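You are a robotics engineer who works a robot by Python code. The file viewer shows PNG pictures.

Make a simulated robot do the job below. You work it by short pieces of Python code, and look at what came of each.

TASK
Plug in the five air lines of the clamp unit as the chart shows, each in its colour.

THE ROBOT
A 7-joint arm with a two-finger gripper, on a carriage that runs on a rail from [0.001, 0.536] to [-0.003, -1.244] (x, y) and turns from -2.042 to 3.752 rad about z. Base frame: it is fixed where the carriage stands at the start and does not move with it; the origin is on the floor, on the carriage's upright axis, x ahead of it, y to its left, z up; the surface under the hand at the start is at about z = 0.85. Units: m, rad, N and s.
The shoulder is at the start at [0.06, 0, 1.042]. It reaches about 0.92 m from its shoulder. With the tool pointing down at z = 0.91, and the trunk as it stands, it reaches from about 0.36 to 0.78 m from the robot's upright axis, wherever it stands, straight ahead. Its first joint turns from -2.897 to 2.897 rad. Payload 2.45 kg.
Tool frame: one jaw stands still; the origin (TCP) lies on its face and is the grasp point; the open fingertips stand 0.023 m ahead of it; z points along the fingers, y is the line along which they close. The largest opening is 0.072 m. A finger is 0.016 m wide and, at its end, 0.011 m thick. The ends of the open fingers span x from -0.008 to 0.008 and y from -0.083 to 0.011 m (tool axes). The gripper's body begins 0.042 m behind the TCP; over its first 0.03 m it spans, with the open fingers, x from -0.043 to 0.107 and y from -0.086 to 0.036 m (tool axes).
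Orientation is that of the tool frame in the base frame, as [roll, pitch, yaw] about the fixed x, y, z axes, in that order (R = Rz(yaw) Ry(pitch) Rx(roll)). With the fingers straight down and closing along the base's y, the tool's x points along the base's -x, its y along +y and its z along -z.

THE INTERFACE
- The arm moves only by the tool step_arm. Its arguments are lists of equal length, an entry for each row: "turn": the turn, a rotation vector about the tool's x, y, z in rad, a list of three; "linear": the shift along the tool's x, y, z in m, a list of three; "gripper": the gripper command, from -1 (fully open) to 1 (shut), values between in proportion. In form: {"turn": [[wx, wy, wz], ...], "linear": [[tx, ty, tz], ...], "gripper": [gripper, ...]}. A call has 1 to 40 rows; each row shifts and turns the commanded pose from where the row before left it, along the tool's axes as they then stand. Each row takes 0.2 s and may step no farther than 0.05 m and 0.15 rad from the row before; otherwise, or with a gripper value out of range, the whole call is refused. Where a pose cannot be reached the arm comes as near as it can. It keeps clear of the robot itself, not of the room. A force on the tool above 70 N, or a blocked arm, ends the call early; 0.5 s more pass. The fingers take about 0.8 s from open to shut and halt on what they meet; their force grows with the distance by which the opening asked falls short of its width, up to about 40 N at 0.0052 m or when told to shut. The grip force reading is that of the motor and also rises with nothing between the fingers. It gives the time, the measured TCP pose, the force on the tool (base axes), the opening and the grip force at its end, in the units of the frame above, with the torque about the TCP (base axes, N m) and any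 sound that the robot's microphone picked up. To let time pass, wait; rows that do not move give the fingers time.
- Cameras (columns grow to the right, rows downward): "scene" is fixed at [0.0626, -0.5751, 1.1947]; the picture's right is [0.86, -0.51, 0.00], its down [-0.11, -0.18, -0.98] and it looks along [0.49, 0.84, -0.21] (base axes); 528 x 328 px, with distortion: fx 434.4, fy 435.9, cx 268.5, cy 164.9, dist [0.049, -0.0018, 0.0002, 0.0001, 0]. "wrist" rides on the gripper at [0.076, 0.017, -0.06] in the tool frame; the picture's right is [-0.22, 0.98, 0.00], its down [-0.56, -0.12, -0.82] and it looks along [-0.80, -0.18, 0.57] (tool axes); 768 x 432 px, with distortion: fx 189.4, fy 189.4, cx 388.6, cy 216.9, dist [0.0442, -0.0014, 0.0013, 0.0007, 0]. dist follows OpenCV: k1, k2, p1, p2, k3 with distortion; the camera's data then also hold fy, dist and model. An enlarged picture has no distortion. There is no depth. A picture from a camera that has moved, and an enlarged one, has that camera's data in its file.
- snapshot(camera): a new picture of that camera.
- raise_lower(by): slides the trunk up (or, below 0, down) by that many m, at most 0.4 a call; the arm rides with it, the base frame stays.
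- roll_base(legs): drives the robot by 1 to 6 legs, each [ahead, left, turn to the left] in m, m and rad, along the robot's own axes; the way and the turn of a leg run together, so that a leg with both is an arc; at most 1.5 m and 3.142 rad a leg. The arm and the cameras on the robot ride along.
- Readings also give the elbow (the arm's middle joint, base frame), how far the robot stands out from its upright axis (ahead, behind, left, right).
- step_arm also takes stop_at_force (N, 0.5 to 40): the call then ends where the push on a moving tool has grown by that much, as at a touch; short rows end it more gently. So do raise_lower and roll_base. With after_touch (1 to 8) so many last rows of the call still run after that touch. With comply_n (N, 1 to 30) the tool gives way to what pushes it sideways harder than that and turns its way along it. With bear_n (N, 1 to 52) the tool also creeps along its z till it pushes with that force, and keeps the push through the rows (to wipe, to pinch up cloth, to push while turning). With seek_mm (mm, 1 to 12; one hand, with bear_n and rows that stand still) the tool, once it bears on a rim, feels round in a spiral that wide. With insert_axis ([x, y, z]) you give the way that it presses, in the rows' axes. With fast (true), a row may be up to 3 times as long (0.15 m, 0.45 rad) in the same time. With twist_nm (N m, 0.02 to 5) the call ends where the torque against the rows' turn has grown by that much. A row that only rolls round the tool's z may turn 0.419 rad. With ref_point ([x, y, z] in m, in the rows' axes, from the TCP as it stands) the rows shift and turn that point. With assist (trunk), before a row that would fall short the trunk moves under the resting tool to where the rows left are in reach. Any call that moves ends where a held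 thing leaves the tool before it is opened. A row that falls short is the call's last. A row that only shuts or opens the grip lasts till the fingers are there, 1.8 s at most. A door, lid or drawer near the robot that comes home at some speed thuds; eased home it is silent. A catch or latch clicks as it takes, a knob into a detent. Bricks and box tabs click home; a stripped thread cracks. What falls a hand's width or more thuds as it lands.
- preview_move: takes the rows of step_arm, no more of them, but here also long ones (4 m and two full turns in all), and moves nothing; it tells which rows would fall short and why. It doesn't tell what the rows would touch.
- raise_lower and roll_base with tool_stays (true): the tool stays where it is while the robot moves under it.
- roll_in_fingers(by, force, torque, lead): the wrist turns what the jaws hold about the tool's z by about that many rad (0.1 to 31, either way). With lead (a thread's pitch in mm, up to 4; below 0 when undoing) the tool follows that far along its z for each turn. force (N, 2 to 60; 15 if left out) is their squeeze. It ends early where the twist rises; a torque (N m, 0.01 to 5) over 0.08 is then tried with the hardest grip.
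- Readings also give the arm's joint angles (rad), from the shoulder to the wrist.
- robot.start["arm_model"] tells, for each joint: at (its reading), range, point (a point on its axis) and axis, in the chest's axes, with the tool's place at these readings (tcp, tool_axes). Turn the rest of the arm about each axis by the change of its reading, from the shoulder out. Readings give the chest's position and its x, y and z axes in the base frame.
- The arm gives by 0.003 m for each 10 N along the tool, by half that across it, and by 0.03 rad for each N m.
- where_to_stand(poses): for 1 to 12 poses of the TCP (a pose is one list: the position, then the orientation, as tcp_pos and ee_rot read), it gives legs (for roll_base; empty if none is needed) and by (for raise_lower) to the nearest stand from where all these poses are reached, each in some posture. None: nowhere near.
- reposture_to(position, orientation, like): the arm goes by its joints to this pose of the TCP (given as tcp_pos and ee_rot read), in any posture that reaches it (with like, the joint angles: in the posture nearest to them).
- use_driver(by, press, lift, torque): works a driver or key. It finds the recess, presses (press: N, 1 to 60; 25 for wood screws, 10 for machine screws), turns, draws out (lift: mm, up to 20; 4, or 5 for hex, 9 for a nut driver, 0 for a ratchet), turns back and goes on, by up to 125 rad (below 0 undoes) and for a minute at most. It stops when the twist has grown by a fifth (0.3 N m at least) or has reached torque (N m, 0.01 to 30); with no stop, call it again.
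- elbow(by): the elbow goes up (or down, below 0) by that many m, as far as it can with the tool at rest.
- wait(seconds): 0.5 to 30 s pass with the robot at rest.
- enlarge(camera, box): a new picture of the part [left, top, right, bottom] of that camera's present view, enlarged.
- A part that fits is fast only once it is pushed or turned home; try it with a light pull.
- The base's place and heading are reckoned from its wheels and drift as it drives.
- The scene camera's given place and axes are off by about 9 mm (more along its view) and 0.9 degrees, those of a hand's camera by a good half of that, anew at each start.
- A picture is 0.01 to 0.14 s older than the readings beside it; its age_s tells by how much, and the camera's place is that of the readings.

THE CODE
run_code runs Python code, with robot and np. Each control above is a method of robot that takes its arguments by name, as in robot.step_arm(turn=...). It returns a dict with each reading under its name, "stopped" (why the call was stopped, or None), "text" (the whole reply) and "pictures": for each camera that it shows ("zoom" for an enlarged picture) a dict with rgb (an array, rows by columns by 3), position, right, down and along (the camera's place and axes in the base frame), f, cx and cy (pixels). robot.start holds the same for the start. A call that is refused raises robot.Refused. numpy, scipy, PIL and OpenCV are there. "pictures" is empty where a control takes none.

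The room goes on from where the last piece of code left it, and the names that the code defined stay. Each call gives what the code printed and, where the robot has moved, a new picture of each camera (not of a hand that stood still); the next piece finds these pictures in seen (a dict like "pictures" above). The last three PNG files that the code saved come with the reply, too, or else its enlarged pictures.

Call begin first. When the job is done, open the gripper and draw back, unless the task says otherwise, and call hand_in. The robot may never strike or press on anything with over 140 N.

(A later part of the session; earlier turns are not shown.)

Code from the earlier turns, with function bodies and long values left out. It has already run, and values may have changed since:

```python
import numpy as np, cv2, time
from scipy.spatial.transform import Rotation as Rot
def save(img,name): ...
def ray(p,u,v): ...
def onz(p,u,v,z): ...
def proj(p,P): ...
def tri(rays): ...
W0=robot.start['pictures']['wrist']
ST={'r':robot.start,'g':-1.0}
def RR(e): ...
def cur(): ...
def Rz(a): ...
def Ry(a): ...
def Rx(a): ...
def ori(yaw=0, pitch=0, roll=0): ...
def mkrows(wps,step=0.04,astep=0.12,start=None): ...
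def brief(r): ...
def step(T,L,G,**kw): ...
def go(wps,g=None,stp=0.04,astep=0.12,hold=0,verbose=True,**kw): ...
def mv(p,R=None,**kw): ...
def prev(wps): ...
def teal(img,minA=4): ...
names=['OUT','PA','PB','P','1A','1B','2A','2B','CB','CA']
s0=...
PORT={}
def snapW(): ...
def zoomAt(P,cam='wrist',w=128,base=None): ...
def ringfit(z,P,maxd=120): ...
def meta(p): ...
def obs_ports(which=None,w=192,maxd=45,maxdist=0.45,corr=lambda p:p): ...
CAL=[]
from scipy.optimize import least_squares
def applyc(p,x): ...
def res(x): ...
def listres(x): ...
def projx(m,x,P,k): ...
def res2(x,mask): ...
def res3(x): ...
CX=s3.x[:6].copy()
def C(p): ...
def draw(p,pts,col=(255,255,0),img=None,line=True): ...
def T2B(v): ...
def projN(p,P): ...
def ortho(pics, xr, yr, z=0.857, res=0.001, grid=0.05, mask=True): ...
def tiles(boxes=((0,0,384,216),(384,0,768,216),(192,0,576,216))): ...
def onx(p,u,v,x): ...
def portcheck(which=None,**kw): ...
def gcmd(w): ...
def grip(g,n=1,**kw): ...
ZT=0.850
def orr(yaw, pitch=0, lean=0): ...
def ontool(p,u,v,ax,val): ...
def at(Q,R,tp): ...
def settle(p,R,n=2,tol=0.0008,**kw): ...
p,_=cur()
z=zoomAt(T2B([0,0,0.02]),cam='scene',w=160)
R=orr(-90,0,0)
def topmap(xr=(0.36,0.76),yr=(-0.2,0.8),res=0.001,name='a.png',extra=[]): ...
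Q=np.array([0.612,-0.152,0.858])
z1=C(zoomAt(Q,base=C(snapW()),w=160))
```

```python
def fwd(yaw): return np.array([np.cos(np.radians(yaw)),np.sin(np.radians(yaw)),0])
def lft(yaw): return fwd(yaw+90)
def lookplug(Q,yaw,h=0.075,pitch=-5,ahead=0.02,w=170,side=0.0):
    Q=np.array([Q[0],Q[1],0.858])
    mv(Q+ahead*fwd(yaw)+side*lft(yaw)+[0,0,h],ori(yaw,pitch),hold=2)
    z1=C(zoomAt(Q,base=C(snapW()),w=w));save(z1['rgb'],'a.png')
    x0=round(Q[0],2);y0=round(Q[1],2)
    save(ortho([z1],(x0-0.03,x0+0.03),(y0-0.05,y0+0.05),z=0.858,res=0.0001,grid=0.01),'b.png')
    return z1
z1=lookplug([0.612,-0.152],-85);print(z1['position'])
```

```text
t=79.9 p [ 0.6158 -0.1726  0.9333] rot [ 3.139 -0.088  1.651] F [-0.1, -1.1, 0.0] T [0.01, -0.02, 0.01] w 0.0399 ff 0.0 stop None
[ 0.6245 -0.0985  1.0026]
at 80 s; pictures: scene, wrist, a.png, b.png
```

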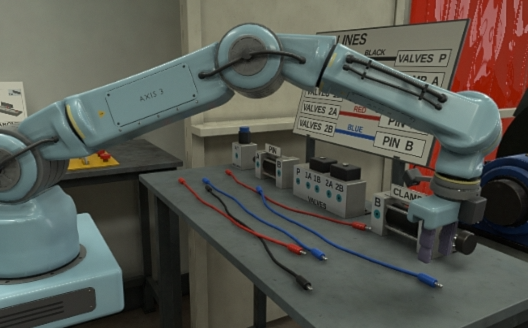

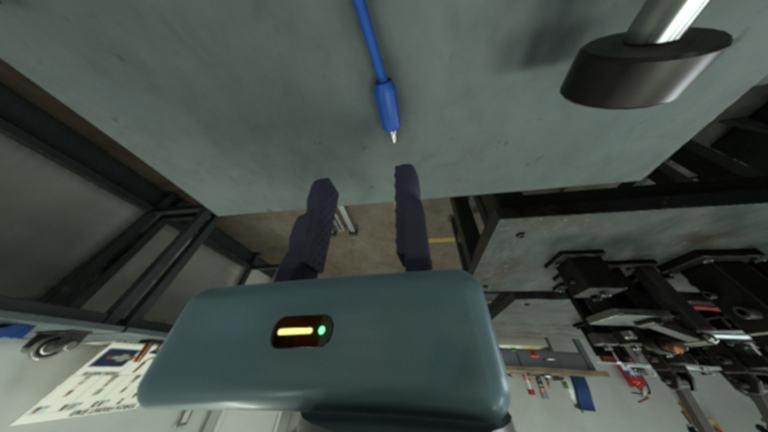

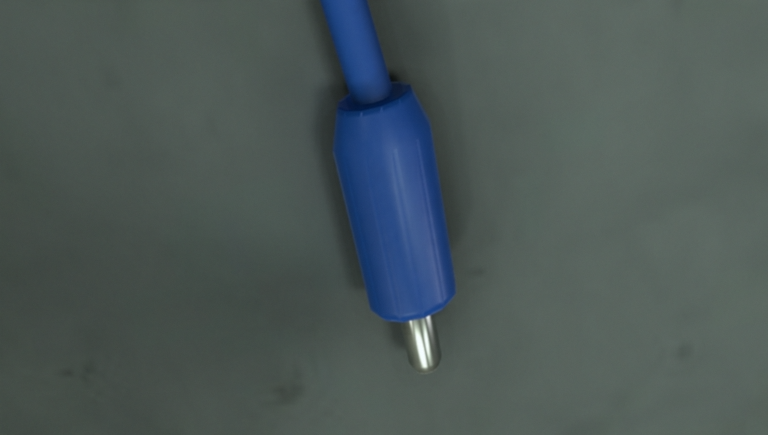

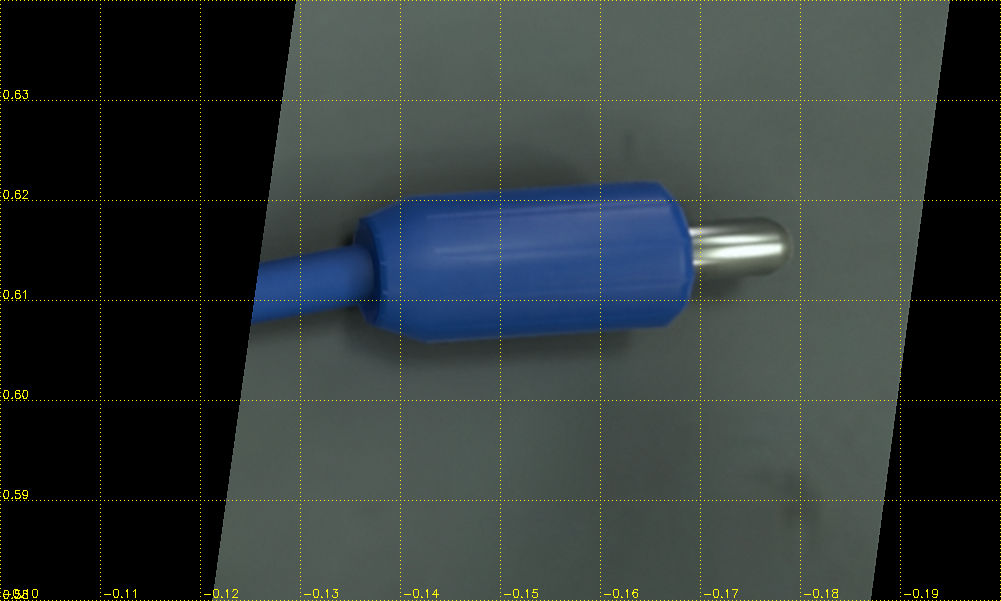

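```python
RP=0.00725
def pickpose(F,yaw,pitch=15,back=0.015,clear=0.003,dz=0.0):
    R=ori(yaw,pitch);a=np.radians(pitch)
    zp=0.023-(RP-0.008*np.sin(a))/np.cos(a)
    G=np.array([F[0],F[1],ZT+RP+dz])-back*fwd(yaw)
    return at(G,R,[0,-RP-clear,zp]),R
def predown(F,yaw,pitch=15,op=0.027,back=0.015,clear=0.003,h=0.019):
    p,R=pickpose(F,yaw,pitch,back,clear)
    go([(p+[0,0,0.05],R)],g=gcmd(op),stp=0.02,verbose=False)
    mv(p+[0,0,h],R,stp=0.008,hold=2,verbose=False)
    settle(p+[0,0,h],R,n=3)
    print('target',p+[0,0,h])
    ST['pick']=(p,R)
def down(extra=0.003):
    p,R=ST['pick']
    r=mv(p+[0,0,0.004],R,stp=0.003,stop_at_force=3,verbose=False)
    if not r['stopped']:
        r=mv(p-[0,0,extra],R,stp=0.001,stop_at_force=2.5,verbose=False)
    brief(r);print('target',p)
def fingerzoom(name='a.png',w=220):
    z=C(zoomAt(T2B([0,-0.006,0.012]),w=w));save(z['rgb'],name);return z
def scenezoom(name='b.png',w=100,P=None):
    z=zoomAt(T2B([0,0,0.01]) if P is None else P,cam='scene',w=w);save(z['rgb'],name);return z
predown([0.6147,-0.1665],-86.2)
down()
fingerzoom();scenezoom();
```

```text
t=84.2 p [ 0.6257 -0.1446  0.8926] rot [3.139 0.263 1.641] F [-1.2, 0.7, 1.2] T [-0.02, 0.01, -0.01] w 0.0269 ff 0.0 stop None
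target [ 0.6236 -0.1463  0.8933]
t=87.8 p [ 0.6229 -0.1471  0.8759] rot [3.141 0.263 1.632] F [0.0, -0.4, 0.3] T [0.02, -0.01, -0.03] w 0.0269 ff 0.3 stop stopped in row 9: the force on the tool changed by as much as was asked; the commanded pose now lies on the row's line, as far along as the tool got
target [ 0.6236 -0.1463  0.8743]
at 88 s; pictures: scene, wrist, a.png, b.png
```

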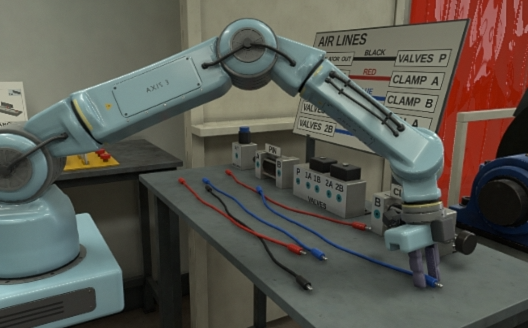

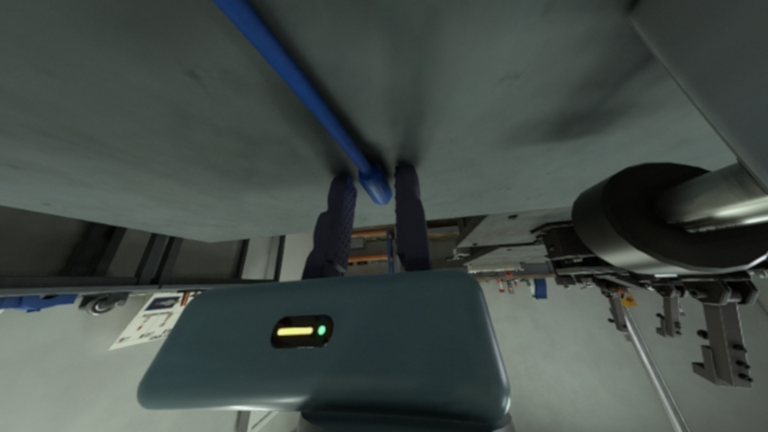

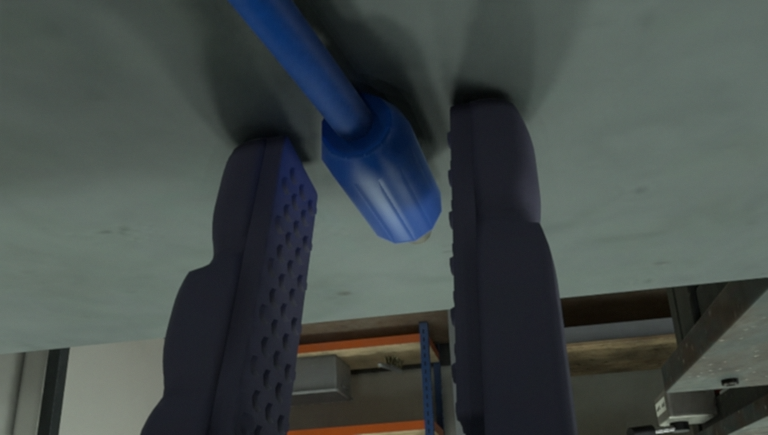

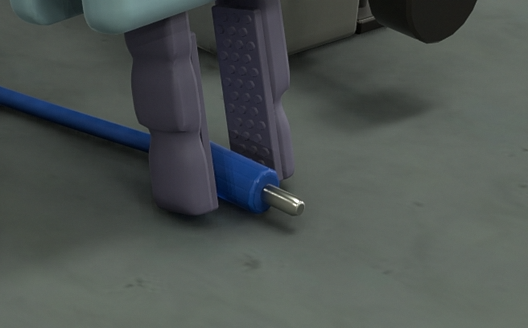

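```python
def rel(d,g=None,n=1,hold=0,**kw):
    p,R=cur();g=ST['g'] if g is None else g
    L=[(R.T@np.array(d,float)/n).tolist()]*n+[[0,0,0]]*hold
    r=step([[0,0,0]]*len(L),L,[g]*len(L),**kw);brief(r);return r
rel([0,0,-0.0008],hold=2)
grip(gcmd(0.017),1);grip(1.0,3)
rel([0,0,0.03],n=4,hold=2)
zf=fingerzoom();scenezoom();
```

```text
t=88.5 p [ 0.6229 -0.1471  0.8759] rot [3.141 0.263 1.632] F [0.8, -1.3, 3.2] T [0.01, 0.06, 0.0] w 0.0269 ff 0.0 stop None
t=89.1 p [ 0.6226 -0.1471  0.8759] rot [-3.141  0.263  1.632] F [-0.4, 0.4, 3.0] T [0.0, 0.07, 0.01] w 0.0167 ff 0.1 stop None
t=90.3 p [ 0.6226 -0.1473  0.8759] rot [-3.141  0.258  1.633] F [-1.3, -0.1, 2.3] T [-0.01, 0.08, -0.01] w 0.0132 ff 39.5 stop None
t=91.6 p [ 0.6217 -0.1464  0.9043] rot [3.14  0.258 1.633] F [-0.6, 1.1, -0.2] T [-0.01, -0.02, 0.01] w 0.0132 ff 39.8 stop None
at 92 s; pictures: scene, wrist, a.png, b.png
```

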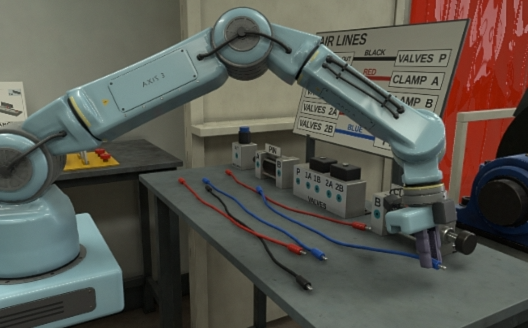

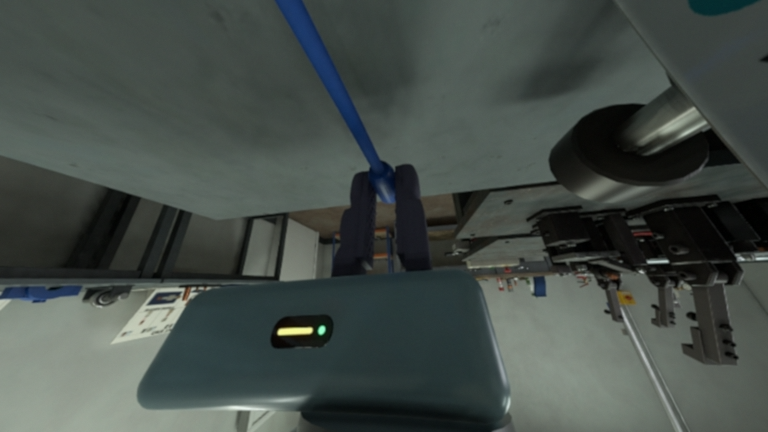

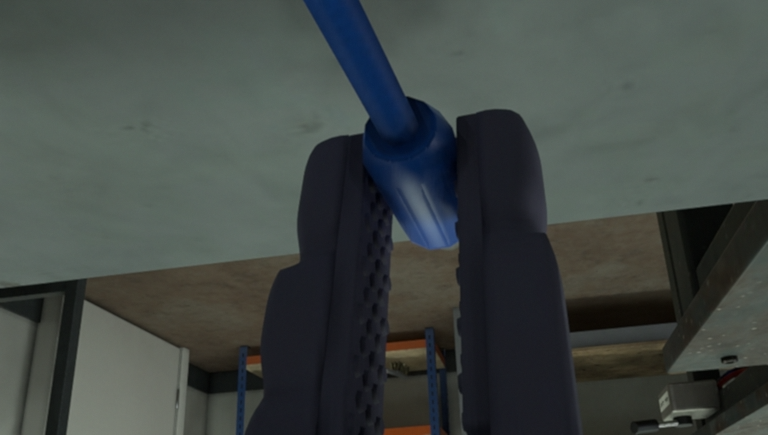

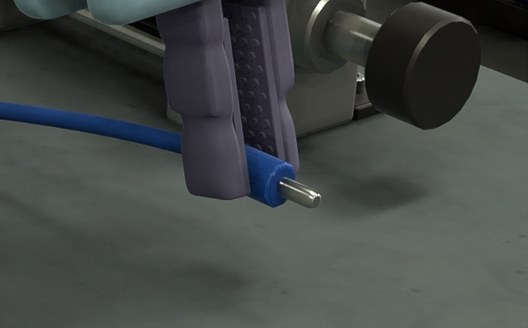

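```python
go([([0.585,-0.20,0.91],ori(-90,15)),([0.575,-0.24,0.91],ori(-90,15))],stp=0.012)
go([([0.57,-0.16,0.93],ori(-70,15)),([0.57,-0.09,0.93],ori(-45,15))],stp=0.015,astep=0.08,hold=2)
zf=fingerzoom();zs=scenezoom(w=88)
```

```text
t=94.1 p [ 0.5769 -0.2401  0.9104] rot [3.14  0.259 1.575] F [0.7, 1.0, -0.5] T [-0.02, 0.01, 0.0] w 0.0132 ff 39.7 stop None
t=96.9 p [ 0.5698 -0.0893  0.9279] rot [-3.136  0.265  2.354] F [-0.5, -0.4, -0.4] T [0.02, 0.0, -0.02] w 0.0132 ff 39.5 stop None
at 97 s; pictures: scene, wrist, a.png, b.png
```

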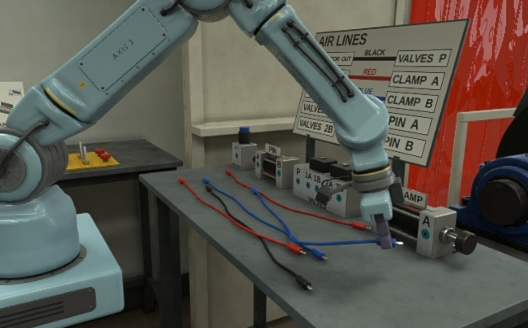

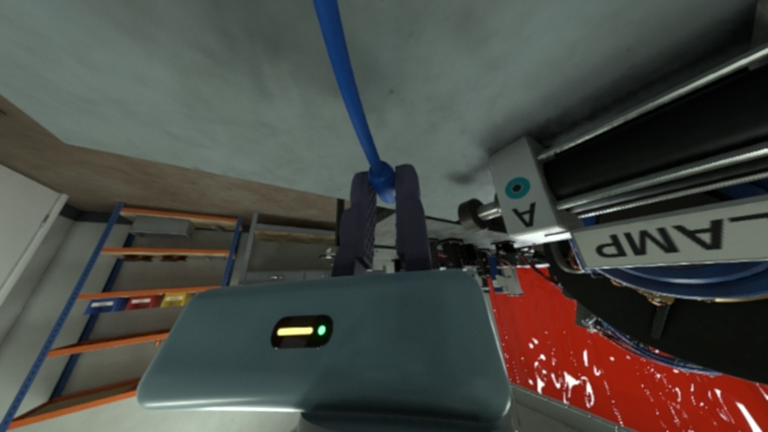

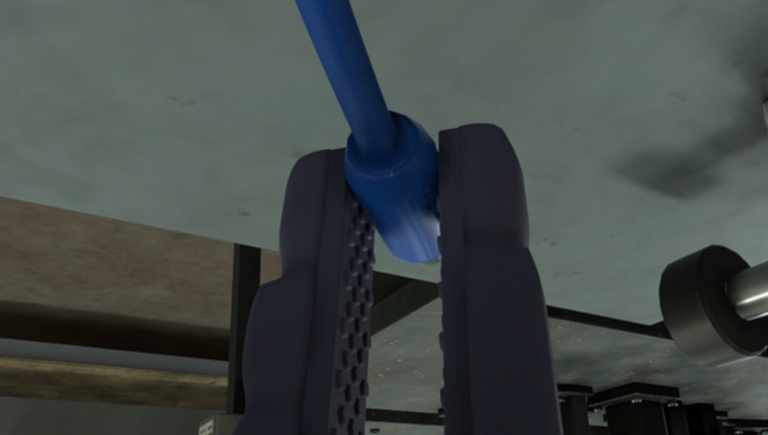

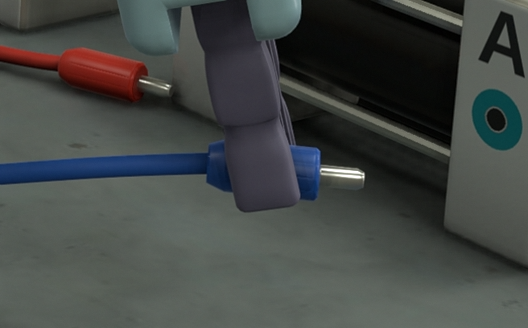

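```python
for n in names: PORT[n]=PORT[n]+[0,-0.0012,-0.0005]
PORT['OUT']=np.array([0.6915,0.703,0.895])
sb=robot.snapshot(camera='scene')['pictures']['scene']
SOBS=[]
def ringfitS(z,uv,maxd=25):
    img=z['rgb'];hsv=cv2.cvtColor(np.ascontiguousarray(img).astype(np.uint8),cv2.COLOR_RGB2HSV)
    m=((hsv[...,0]>75)&(hsv[...,0]<103)&(hsv[...,1]>90)&(hsv[...,2]>25)).astype(np.uint8)
    m=cv2.morphologyEx(m,cv2.MORPH_CLOSE,np.ones((3,3),np.uint8))
    cs,_=cv2.findContours(m,cv2.RETR_EXTERNAL,cv2.CHAIN_APPROX_NONE);best=None
    for c in cs:
        if len(c)<25: continue
        e=cv2.fitEllipse(cv2.convexHull(c)) if len(cv2.convexHull(c))>5 else None
        if e is None: continue
        d=np.linalg.norm(np.array(e[0])-uv)
        if d<maxd and (best is None or d<best[0]): best=(d,e)
    return best
for n,uv in zip(names,s0):
    if n in('2B','CB'): continue
    z=robot.enlarge(camera='scene',box=[uv[0]-44,uv[1]-27,uv[0]+44,uv[1]+27])['pictures']['zoom']
    o,d=ray(sb,*uv);f=ringfitS(z,proj(z,o+d))
    print(n,f)
    if f: SOBS.append((n,meta(z),np.array(f[1][0])))
def resS(x): return np.r_[np.concatenate([(proj(applyc(m,x),PORT[n])-uv)/1.5 for n,m,uv in SOBS if n!='OUT']),x[:3]/0.009,x[3:]/0.012]
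ss=least_squares(resS,np.zeros(6));SX=ss.x;print(SX,ss.fun)
def CS(p): return applyc(p,SX)
def plugpts(F,ax):
    ax=np.array(ax)/np.linalg.norm(ax);u=np.cross(ax,[0.3,0.5,0.8]);u/=np.linalg.norm(u);v=np.cross(ax,u)
    a=np.linspace(0,2*np.pi,25)
    return [[F+s_*ax+r_*(np.cos(t)*u+np.sin(t)*v) for t in a] for s_,r_ in [(0.013,0.002),(0.0115,0.00275),(0,0.00275),(-0.0005,0.00725),(-0.025,0.00725),(-0.030,0.0055)]]
def overlay(z,H,off=(0,0),sc=1,fing=True):
    # H: (x,y,z of the body's front face centre in the tool frame, pitch deg)
    z=dict(z)
    if sc!=1:
        z['rgb']=cv2.resize(np.ascontiguousarray(z['rgb']),None,fx=sc,fy=sc,interpolation=cv2.INTER_CUBIC);z['f']*=sc;z['cx']=(z['cx']+.5)*sc-.5;z['cy']=(z['cy']+.5)*sc-.5
    z['cx']+=off[0];z['cy']+=off[1]
    img=np.ascontiguousarray(z['rgb']).copy();p,R=cur();a=np.radians(H[3])
    for ring in plugpts(p+R@np.array(H[:3]),R@[-np.cos(a),0,np.sin(a)]):
        pts=np.array([proj(z,P) for P in ring]);cv2.polylines(img,[np.round(pts*16).astype(np.int32)],True,(255,255,0),1,cv2.LINE_AA,4)
    if fing:
        w=ST['r']['width']
        for y in (0,-w-0.011):
            pts=np.array([proj(z,p+R@np.array(v)) for v in [(0.008,y,0),(0.008,y,0.023),(-0.008,y,0.023),(-0.008,y,0)]]);cv2.polylines(img,[np.round(pts*16).astype(np.int32)],False,(0,255,0),1,cv2.LINE_AA,4)
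    return img
def Hnom(zp,pitch=15,back=0.015):
    a=np.radians(pitch);return [-back*np.cos(a),-0.0066,zp+back*np.sin(a),pitch]
H=Hnom(0.018);print(H)
save(overlay(zf,H,sc=1.5),'a.png');save(overlay(CS(zs),H,sc=2),'b.png')
```

```text
OUT (np.float64(6.572759695641087), ((269.93438720703125, 161.8224639892578), (14.000935554504395, 32.601661682128906), 173.6879119873047))
PA (np.float64(1.9198179092021659), ((265.6059875488281, 164.3751678466797), (16.709457397460938, 35.99406051635742), 173.04820251464844))
PB (np.float64(5.506117937691086), ((265.7061767578125, 169.4055633544922), (19.49704933166504, 37.524227142333984), 171.6825714111328))
P (np.float64(3.684239538972079), ((266.78271484375, 166.61534118652344), (22.916227340698242, 41.792049407958984), 170.718994140625))
1A (np.float64(3.3514204654860036), ((265.3036804199219, 167.05210876464844), (24.34391212463379, 43.07151794433594), 170.66244506835938))
1B (np.float64(5.618646315918901), ((267.33233642578125, 168.66030883789062), (25.731239318847656, 44.359989166259766), 171.2275390625))
2A None
CA (np.float64(4.030980173650153), ((268.1725158691406, 166.63243103027344), (47.259910583496094, 64.43342590332031), 155.46612548828125))
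[ 0.0016  0.0003 -0.0103 -0.0121 -0.0014 -0.0076] [ 0.5758 -0.3267  0.098   0.3956 -0.2454  0.0667 -0.4777 -0.0118 -0.4217  0.0174  0.4211 -0.1077  0.1724  0.0344 -1.143  -1.0079 -0.1134 -0.6334]
[np.float64(-0.014488887394336025), -0.0066, np.float64(0.02188228567653781), 15]
at 97 s; pictures: a.png, b.png
```

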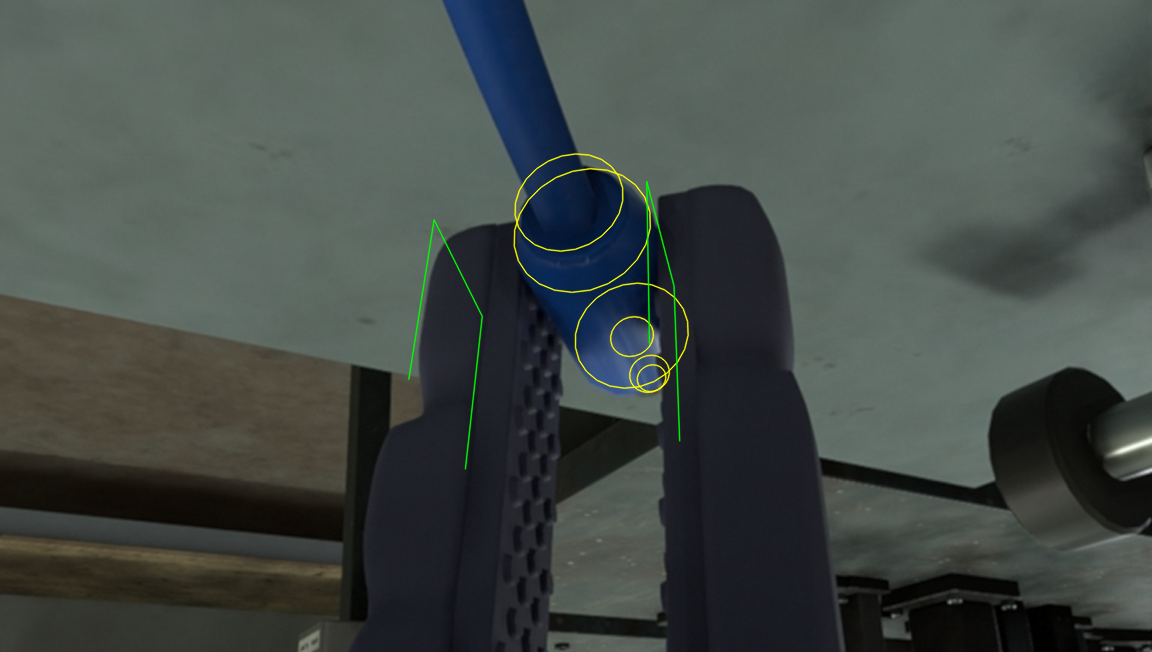

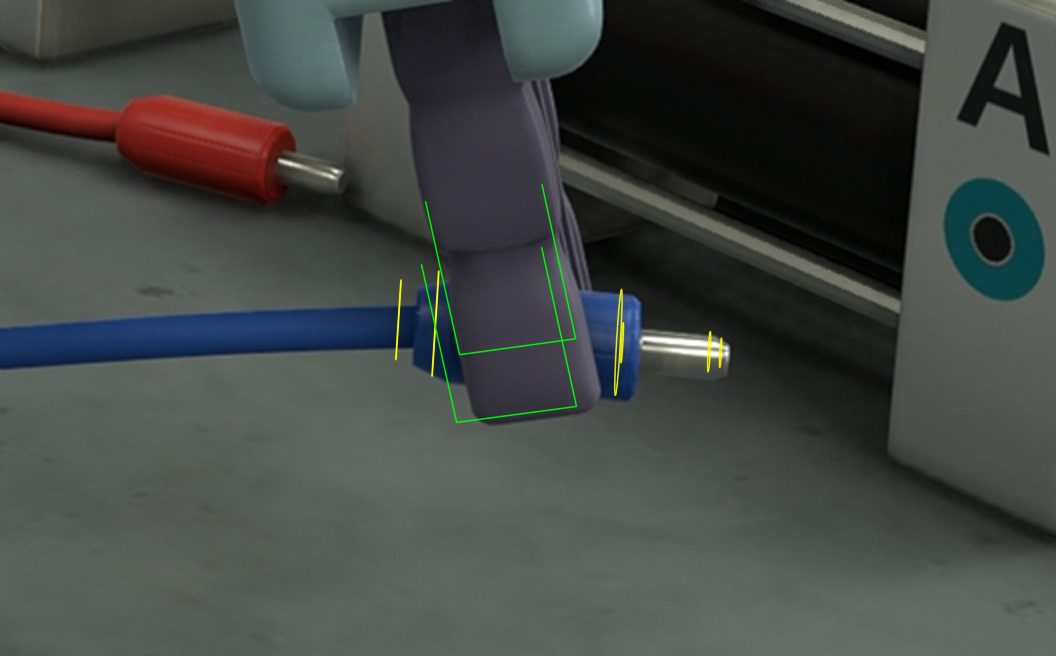

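```python
H=[-0.0147,-0.0062,0.0212,15]
def plugpose(Fpos,yaw=0,dp=0):
    R=ori(yaw,H[3]+dp);return at(Fpos,R,H[:3]),R
def plugF():
    p,R=cur();return p+R@np.array(H[:3])
go([([0.60,-0.02,0.92],ori(-20,15)),plugpose(PORT['CB']+[-0.045,0.022,0])],stp=0.015,astep=0.08,hold=2)
o=portcheck(['CB'],w=128)
zf=fingerzoom(w=260);scenezoom(w=200);
```

```text
t=100.0 p [0.6267 0.0715 0.911 ] rot [ 3.139  0.261 -3.141] F [0.7, 0.2, 0.1] T [0.01, -0.01, 0.02] w 0.0132 ff 40.6 stop None
at 100 s; pictures: scene, wrist, a.png, b.png
```

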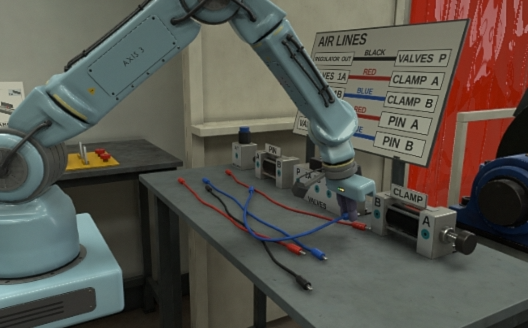

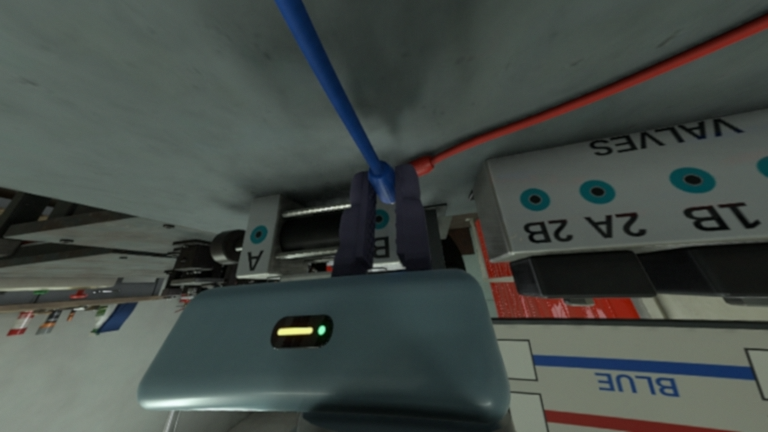

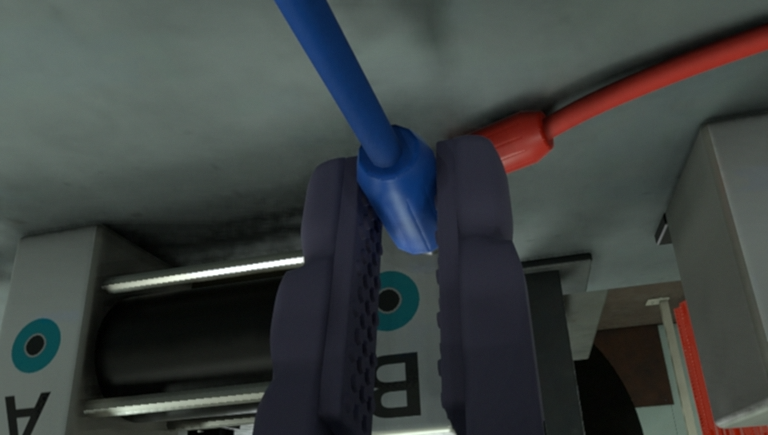

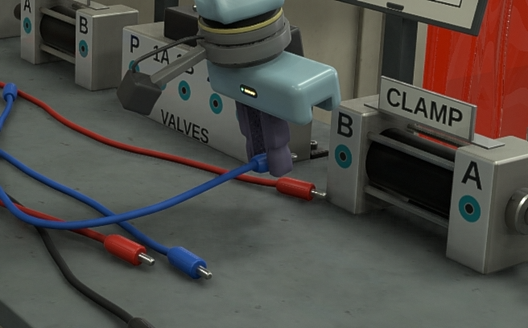

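```python
def portfit(n,z=None,name='a.png',show=True):
    # model fit of the teal ring (on the plane of the face) to what is seen of it
    P0=PORT[n]
    if z is None: z=C(zoomAt(P0,base=C(snapW()),w=128))
    rs=0.0001;g=np.arange(-0.018,0.018,rs)
    Zg,Yg=np.meshgrid(P0[2]-g,P0[1]-g,indexing='ij');P=np.stack([np.full_like(Yg,P0[0]),Yg,Zg],-1)
    u,v=projN(z,P);im=cv2.remap(np.ascontiguousarray(z['rgb']),u.astype(np.float32),v.astype(np.float32),cv2.INTER_CUBIC)
    hsv=cv2.cvtColor(im,cv2.COLOR_RGB2HSV)
    m=((hsv[...,0]>80)&(hsv[...,0]<102)&(hsv[...,1]>100)&(hsv[...,2]>25)).astype(np.float32)
    k=np.arange(-130,131)*rs;rr=np.hypot(*np.meshgrid(k,k))
    K=np.where((rr>0.0039)&(rr<0.0095),1.,-3.).astype(np.float32)
    sc=cv2.filter2D(m,-1,K+3,borderType=cv2.BORDER_CONSTANT)
    sc=cv2.GaussianBlur(sc,(0,0),2)
    i,j=np.unravel_index(np.argmax(sc),sc.shape)
    out=P[i,j].copy();vis=cv2.resize(im,None,fx=1.5,fy=1.5)
    for r_ in (0.0033,0.0095): cv2.circle(vis,(int(j*1.5),int(i*1.5)),int(r_/rs*1.5),(255,255,0),1,cv2.LINE_AA)
    if show: save(vis,name)
    print(n,out,'d mm',(out-P0)*1000,'seen %.2f'%(m.sum()/(K>0).sum()),'inside %.3f'%(sc[i,j]/4/max(m.sum(),1)))
    return out
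p,R=plugpose(PORT['CB']+[-0.04,0.008,-0.002]);mv(p,R,stp=0.008,hold=2)
o=portfit('CB');zf=fingerzoom('b.png');save(overlay(zf,H,sc=1.2),'b.png')
```

```text
t=100.9 p [0.6329 0.0619 0.9094] rot [ 3.139  0.261 -3.141] F [0.8, -0.6, 0.3] T [-0.03, 0.0, -0.01] w 0.0132 ff 40.3 stop None
CB [0.6908 0.0471 0.8936] d mm [0.  0.9 0.1] seen 0.79 inside 0.984
at 101 s; pictures: scene, wrist, a.png, b.png
```

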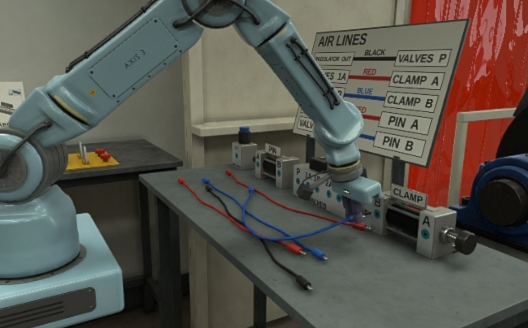

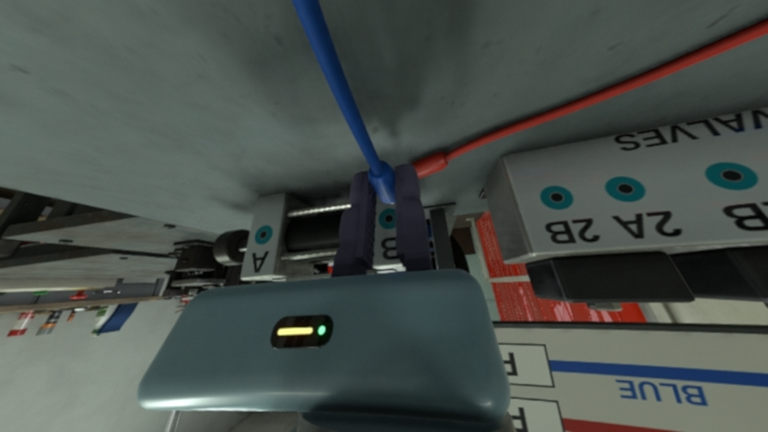

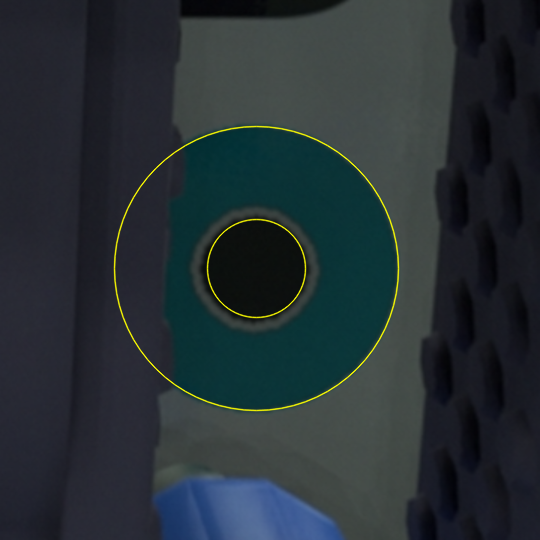

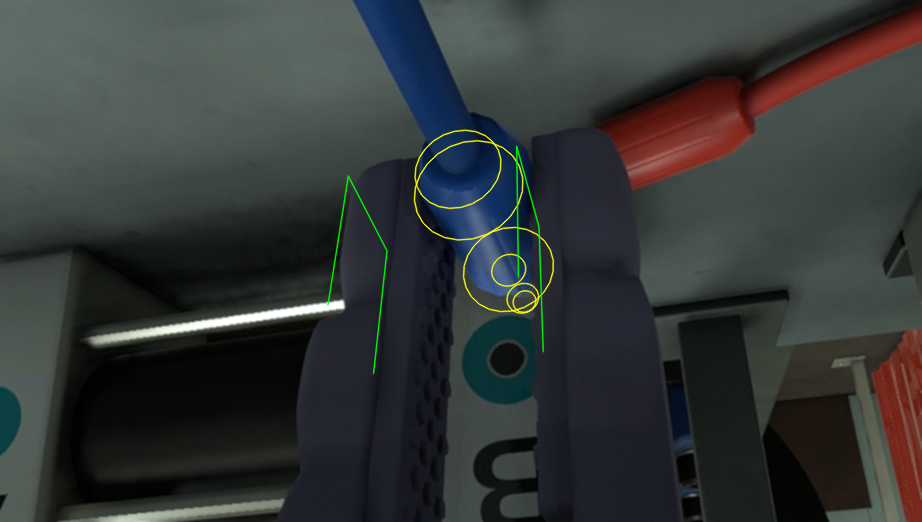

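```python
def mount(pic,r):
    p=np.array(r['tcp_pos']);R=RR(r['ee_rot'])
    Cm=np.column_stack([pic['right'],pic['down'],pic['along']])
    return R.T@(pic['position']-p),R.T@Cm
sn=robot.snapshot(camera='wrist');print(sn.keys(),sn['text'])
print(mount(sn['pictures']['wrist'],ST['r']))
r=robot.wait(seconds=0.5);ST['r']=r;brief(r)
sn=robot.snapshot(camera='wrist');print(sn['pictures']['wrist']['position'],mount(sn['pictures']['wrist'],ST['r']))
r=robot.wait(seconds=0.5);ST['r']=r;brief(r)
sn=robot.snapshot(camera='wrist');print(sn['pictures']['wrist']['position'],mount(sn['pictures']['wrist'],ST['r']))
print(mount(W0,robot.start))
for r_,ob in CAL:
    m=list(ob.values())[0][0];a,b=mount(m,r_);print(a,b[:,2],b[:,0])
```

```text
dict_keys(['stopped', 'text', 'taken', 'pictures']) taken
(array([ 0.0763,  0.0171, -0.0585]), array([[-0.2178, -0.5597, -0.7995],
       [ 0.976 , -0.1267, -0.1772],
       [-0.002 , -0.8189,  0.574 ]]))
t=101.4 p [0.6329 0.0618 0.9095] rot [ 3.139  0.261 -3.141] F [-0.7, -0.3, -0.8] T [0.0, -0.03, 0.01] w 0.0132 ff 39.5 stop None
[0.5441 0.0787 0.9464] (array([ 0.0763,  0.0171, -0.0585]), array([[-0.2181, -0.5598, -0.7994],
       [ 0.976 , -0.1267, -0.1775],
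       [-0.0017, -0.8189,  0.5741]]))
t=101.9 p [0.6328 0.0618 0.9095] rot [ 3.139  0.261 -3.141] F [0.6, -0.4, 1.0] T [-0.01, -0.02, 0.03] w 0.0132 ff 39.9 stop None
[0.5441 0.0788 0.9464] (array([ 0.0762,  0.0172, -0.0585]), array([[-0.218 , -0.5598, -0.7994],
       [ 0.976 , -0.1266, -0.1774],
       [-0.0018, -0.8189,  0.5741]]))
(array([ 0.0754,  0.0157, -0.0591]), array([[-0.2155, -0.5583, -0.8012],
       [ 0.9765, -0.1212, -0.1782],
       [ 0.0025, -0.8206,  0.5714]]))
[ 0.0763  0.0156 -0.0586] [-0.8006 -0.1792  0.5718] [-0.2171  0.9761  0.0018]
[ 0.0755  0.0189 -0.0592] [-0.8003 -0.1767  0.573 ] [-0.2153  0.9765  0.0004]
[ 0.0767  0.0167 -0.0589] [-0.8007 -0.1778  0.5719] [-0.2177  0.9761 -0.0015]
[ 0.0746  0.0175 -0.06  ] [-0.8002 -0.1778  0.5728] [-0.2173  0.9762 -0.0006]
[ 0.0758  0.0157 -0.0573] [-0.7998 -0.1779  0.5733] [-0.2188  0.9759 -0.0023]
[ 0.0753  0.0173 -0.0611] [-0.799  -0.1762  0.5749] [-0.2163  0.9763 -0.0013]
[ 0.0751  0.0154 -0.0595] [-0.8004 -0.1778  0.5725] [-0.2176  0.976  -0.0012]
[ 0.0758  0.0184 -0.0584] [-0.7987 -0.1784  0.5747] [-0.2181  0.9759 -0.0002]
[ 0.0771  0.018  -0.058 ] [-0.7989 -0.1781  0.5746] [-0.2179  0.976  -0.0005]
[ 0.075   0.0164 -0.0602] [-0.7987 -0.1784  0.5747] [-0.2188  0.9758 -0.0011]
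[ 0.0759  0.0176 -0.0582] [-0.8001 -0.178   0.5727] [-0.2188  0.9758 -0.0021]
[ 0.074   0.0166 -0.0602] [-0.8009 -0.1764  0.5721] [-0.2162  0.9763 -0.0017]
[ 0.0762  0.0159 -0.0591] [-0.8008 -0.1782  0.5718] [-0.2186  0.9758 -0.0022]
at 102 s; pictures: scene, wrist
```

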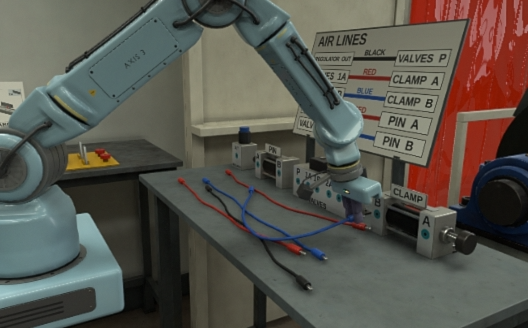

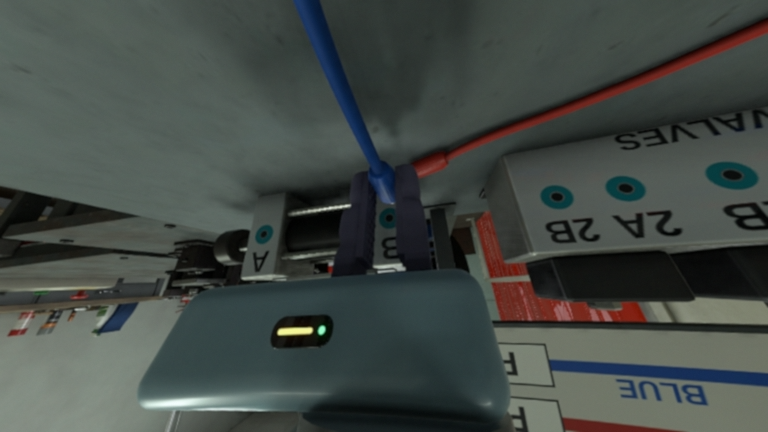

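```python
MP=np.array([0.0757,0.0169,-0.0596])
_a=np.array([-0.8001,-0.1779,0.5730]);_a/=np.linalg.norm(_a);_r=np.array([-0.2171,0.9761,0]);_r-=_a*(_r@_a);_r/=np.linalg.norm(_r)
MR=np.column_stack([_r,np.cross(_a,_r),_a])
MPc=MP+MR@CX[:3];MRc=MR@Rot.from_rotvec(CX[3:]).as_matrix()
def camtool(z):
    # tool pose from a corrected wrist picture
    Cm=np.column_stack([z['right'],z['down'],z['along']]);R=Cm@MRc.T
    return z['position']-R@MPc,R
def meas(r): return np.array(r['tcp_pos'],float),RR(r['ee_rot'])
def blend(a,b,al):
    return a[0]+al*(b[0]-a[0]), a[1]@Rot.from_rotvec(al*Rot.from_matrix(a[1].T@b[1]).as_rotvec()).as_matrix()
ST['est']=blend(meas(ST['r']),camtool(C(snapW())),0.7)
def cur(): return ST['est'][0].copy(),ST['est'][1].copy()
def step(T,L,G,**kw):
    p,R=cur()
    r=robot.step_arm(turn=T,linear=L,gripper=G,**kw); ST['r']=r; ST['g']=G[-1]
    for t,l in zip(T,L):
        p=p+R@np.array(l);R=R@Rot.from_rotvec(t).as_matrix()
    m=meas(r);d=np.linalg.norm(m[0]-p);da=np.linalg.norm(Rot.from_matrix(R.T@m[1]).as_rotvec())
    if r['stopped'] or d>0.006 or da>0.03 or 'bear_n' in kw:
        if not r['stopped'] and 'bear_n' not in kw: print('!! off the plan by',m[0]-p,da)
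        ST['est']=blend((m[0],R),m,1.0 if da>0.015 else 0.3)
    else: ST['est']=blend((p,R),m,0.2)
    ex=[l for l in r['text'].split('\n') if any(k in l for k in('sound','click','thud','short','left the'))]
    if ex and not r['stopped']: print('   >>',ex)
    return r
def sync(z=None,al=0.7):
    z=C(snapW()) if z is None else z
    ST['est']=blend(ST['est'],camtool(z),al)
def overlay(z,H,off=(0,0),sc=1,fing=True,pose=None):
    z=dict(z);p,R=camtool(z) if pose is None else pose
    if sc!=1:
        z['rgb']=cv2.resize(np.ascontiguousarray(z['rgb']),None,fx=sc,fy=sc,interpolation=cv2.INTER_CUBIC);z['f']*=sc;z['cx']=(z['cx']+.5)*sc-.5;z['cy']=(z['cy']+.5)*sc-.5
    z['cx']+=off[0];z['cy']+=off[1]
    img=np.ascontiguousarray(z['rgb']).copy();a=np.radians(H[3])
    img=(255*(img/255.)**0.65).astype(np.uint8)
    for ring in plugpts(p+R@np.array(H[:3]),R@[-np.cos(a),0,np.sin(a)]):
        pts=np.array([proj(z,P) for P in ring]);cv2.polylines(img,[np.round(pts*16).astype(np.int32)],True,(255,255,0),1,cv2.LINE_AA,4)
    if fing:
        w=ST['r']['width']
        for y in (0,-w):
            pts=np.array([proj(z,p+R@np.array(v)) for v in [(0.008,y,0),(0.008,y,0.023),(-0.008,y,0.023),(-0.008,y,0)]]);cv2.polylines(img,[np.round(pts*16).astype(np.int32)],False,(0,255,0),1,cv2.LINE_AA,4)
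    return img
def plugpts(F,ax):
    ax=np.array(ax)/np.linalg.norm(ax);u=np.cross(ax,[0.3,0.5,0.8]);u/=np.linalg.norm(u);v=np.cross(ax,u)
    a=np.linspace(0,2*np.pi,25)
    return [[F+s_*ax+r_*(np.cos(t)*u+np.sin(t)*v) for t in a] for s_,r_ in [(0.011,0.00275),(-0.001,0.00725),(-0.025,0.00725),(-0.030,0.0055)]]
def handzoom():
    return C(robot.enlarge(camera='wrist',box=[324,150,452,222])['pictures']['zoom'])
zh=handzoom();save(overlay(zh,H,sc=1.3),'a.png')
```

```text
at 102 s; pictures: a.png
```

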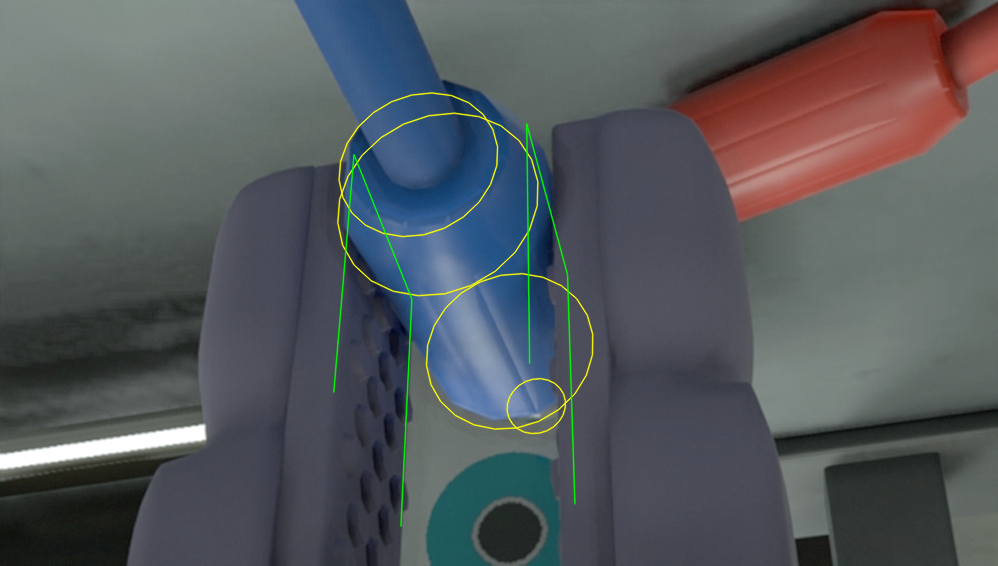

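```python
H=[-0.0147,-0.0058,0.0221,15]
def align_err(n,show=True):
    z=handzoom();p,R=camtool(z);ST['est']=blend(ST['est'],(p,R),0.6)
    Pp=portfit(n,z,show=False)
    a=np.radians(H[3]);F=p+R@np.array(H[:3]);ax=R@[-np.cos(a),0,np.sin(a)];tip=F+0.012*ax
    print('tip',tip,'port-tip mm',(Pp-tip)*1000,'axis',ax)
    if show: save(overlay(z,H,sc=1.3),'a.png')
    return Pp-tip
e=align_err('CB',False)
rel([e[0]-0.016,e[1],e[2]],n=3,hold=2)
e=align_err('CB');scenezoom(w=88,P=PORT['CB']+[-0.02,0,0]);
```

```text
CB [0.6908 0.0474 0.8932] d mm [ 0.   1.2 -0.3] seen 0.50 inside 0.992
tip [0.6645 0.0565 0.8906] port-tip mm [26.3316 -9.0989  2.6661] axis [ 1.      0.0009 -0.0016]
t=103.0 p [0.6422 0.0525 0.9119] rot [3.139 0.261 3.14 ] F [0.2, -0.5, -0.2] T [-0.02, 0.05, -0.02] w 0.0132 ff 39.8 stop None
CB [0.6908 0.0458 0.8938] d mm [ 0.  -0.4  0.3] seen 0.38 inside 0.989
tip [0.6742 0.0462 0.8931] port-tip mm [16.6616 -0.4177  0.7515] axis [ 1.     -0.0023 -0.0027]
at 103 s; pictures: scene, wrist, a.png, b.png
```

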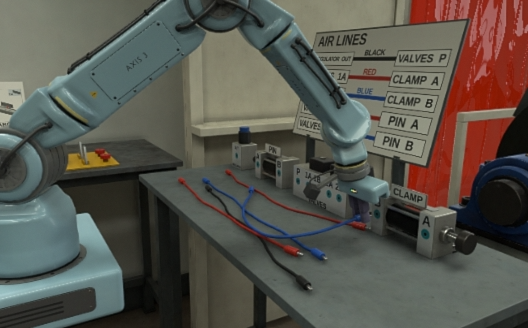

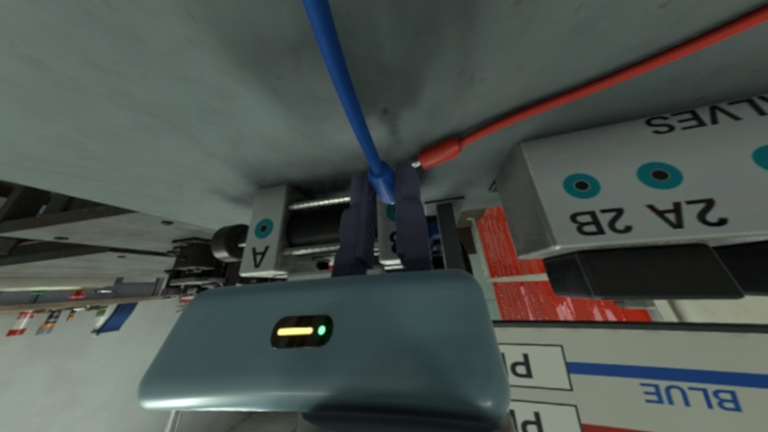

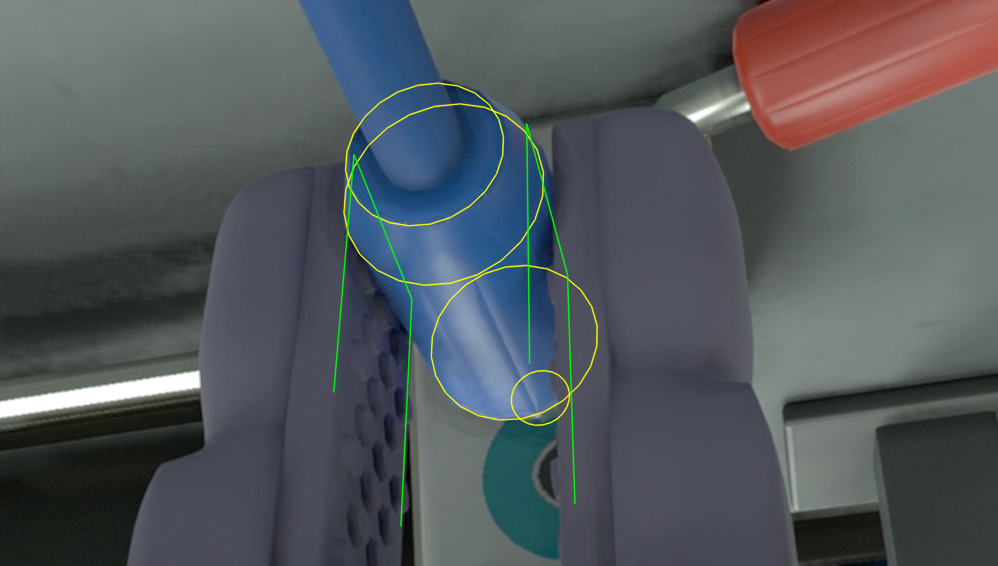

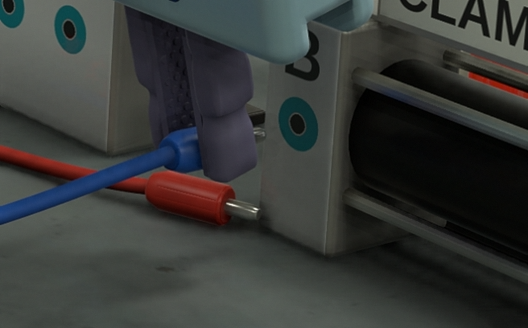

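```python
rel([0.012,-0.0002,0.0006],n=3,hold=1)
r=rel([0.018,0,0],n=18,stop_at_force=6);print(r['text'])
zh=handzoom();p,R=camtool(zh);print('F',p+R@np.array(H[:3]));save(overlay(zh,H,sc=1.0),'a.png');scenezoom(w=88,P=PORT['CB']+[-0.02,0,0]);
```

```text
t=104.3 p [0.6545 0.0534 0.9107] rot [3.139 0.261 3.14 ] F [-0.7, -0.3, 0.4] T [0.0, -0.03, -0.03] w 0.0132 ff 39.7 stop None
t=107.8 p [0.6644 0.0526 0.911 ] rot [-3.14   0.265  3.139] F [-0.6, -0.4, -0.1] T [0.02, -0.03, -0.01] w 0.0132 ff 40.1 stop stopped in row 15: the force on the tool changed by as much as was asked; the commanded pose now lies on the row's line, as far along as the tool got
t: 107.8
tcp_pos: [0.6644, 0.0526, 0.911]
ee_rot: [-3.14, 0.265, 3.139]
wrist_force: [-0.6, -0.4, -0.1]
ft_torque: [0.02, -0.03, -0.01]
width: 0.0132
finger_force: 40.1
joint angles: [0.414, 0.836, 0.197, 1.527, -0.3, 0.623, -0.339]
elbow: [0.3628, 0.0946, 1.2884]
joints allow a turn about the tool's z of: [4.538, -3.142]
trunk travel left (down, up): [-0.525, 0.065]
robot x, y, heading: [0.0011, 0.2186, 0.002]
stands out: [0.693, 0.228, 0.529, 1.673]
chest position: [0.0012, 0.2176, 1.0424]
chest axes: [[1.0, 0.0038, 0.0], [-0.0038, 1.0, 0.0], [0.0, 0.0, 1.0]]
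stopped in row 15: the force on the tool changed by as much as was asked; the commanded pose now lies on the row's line, as far along as the tool got
F [0.6843 0.0469 0.8918]
at 108 s; pictures: scene, wrist, a.png, b.png
```

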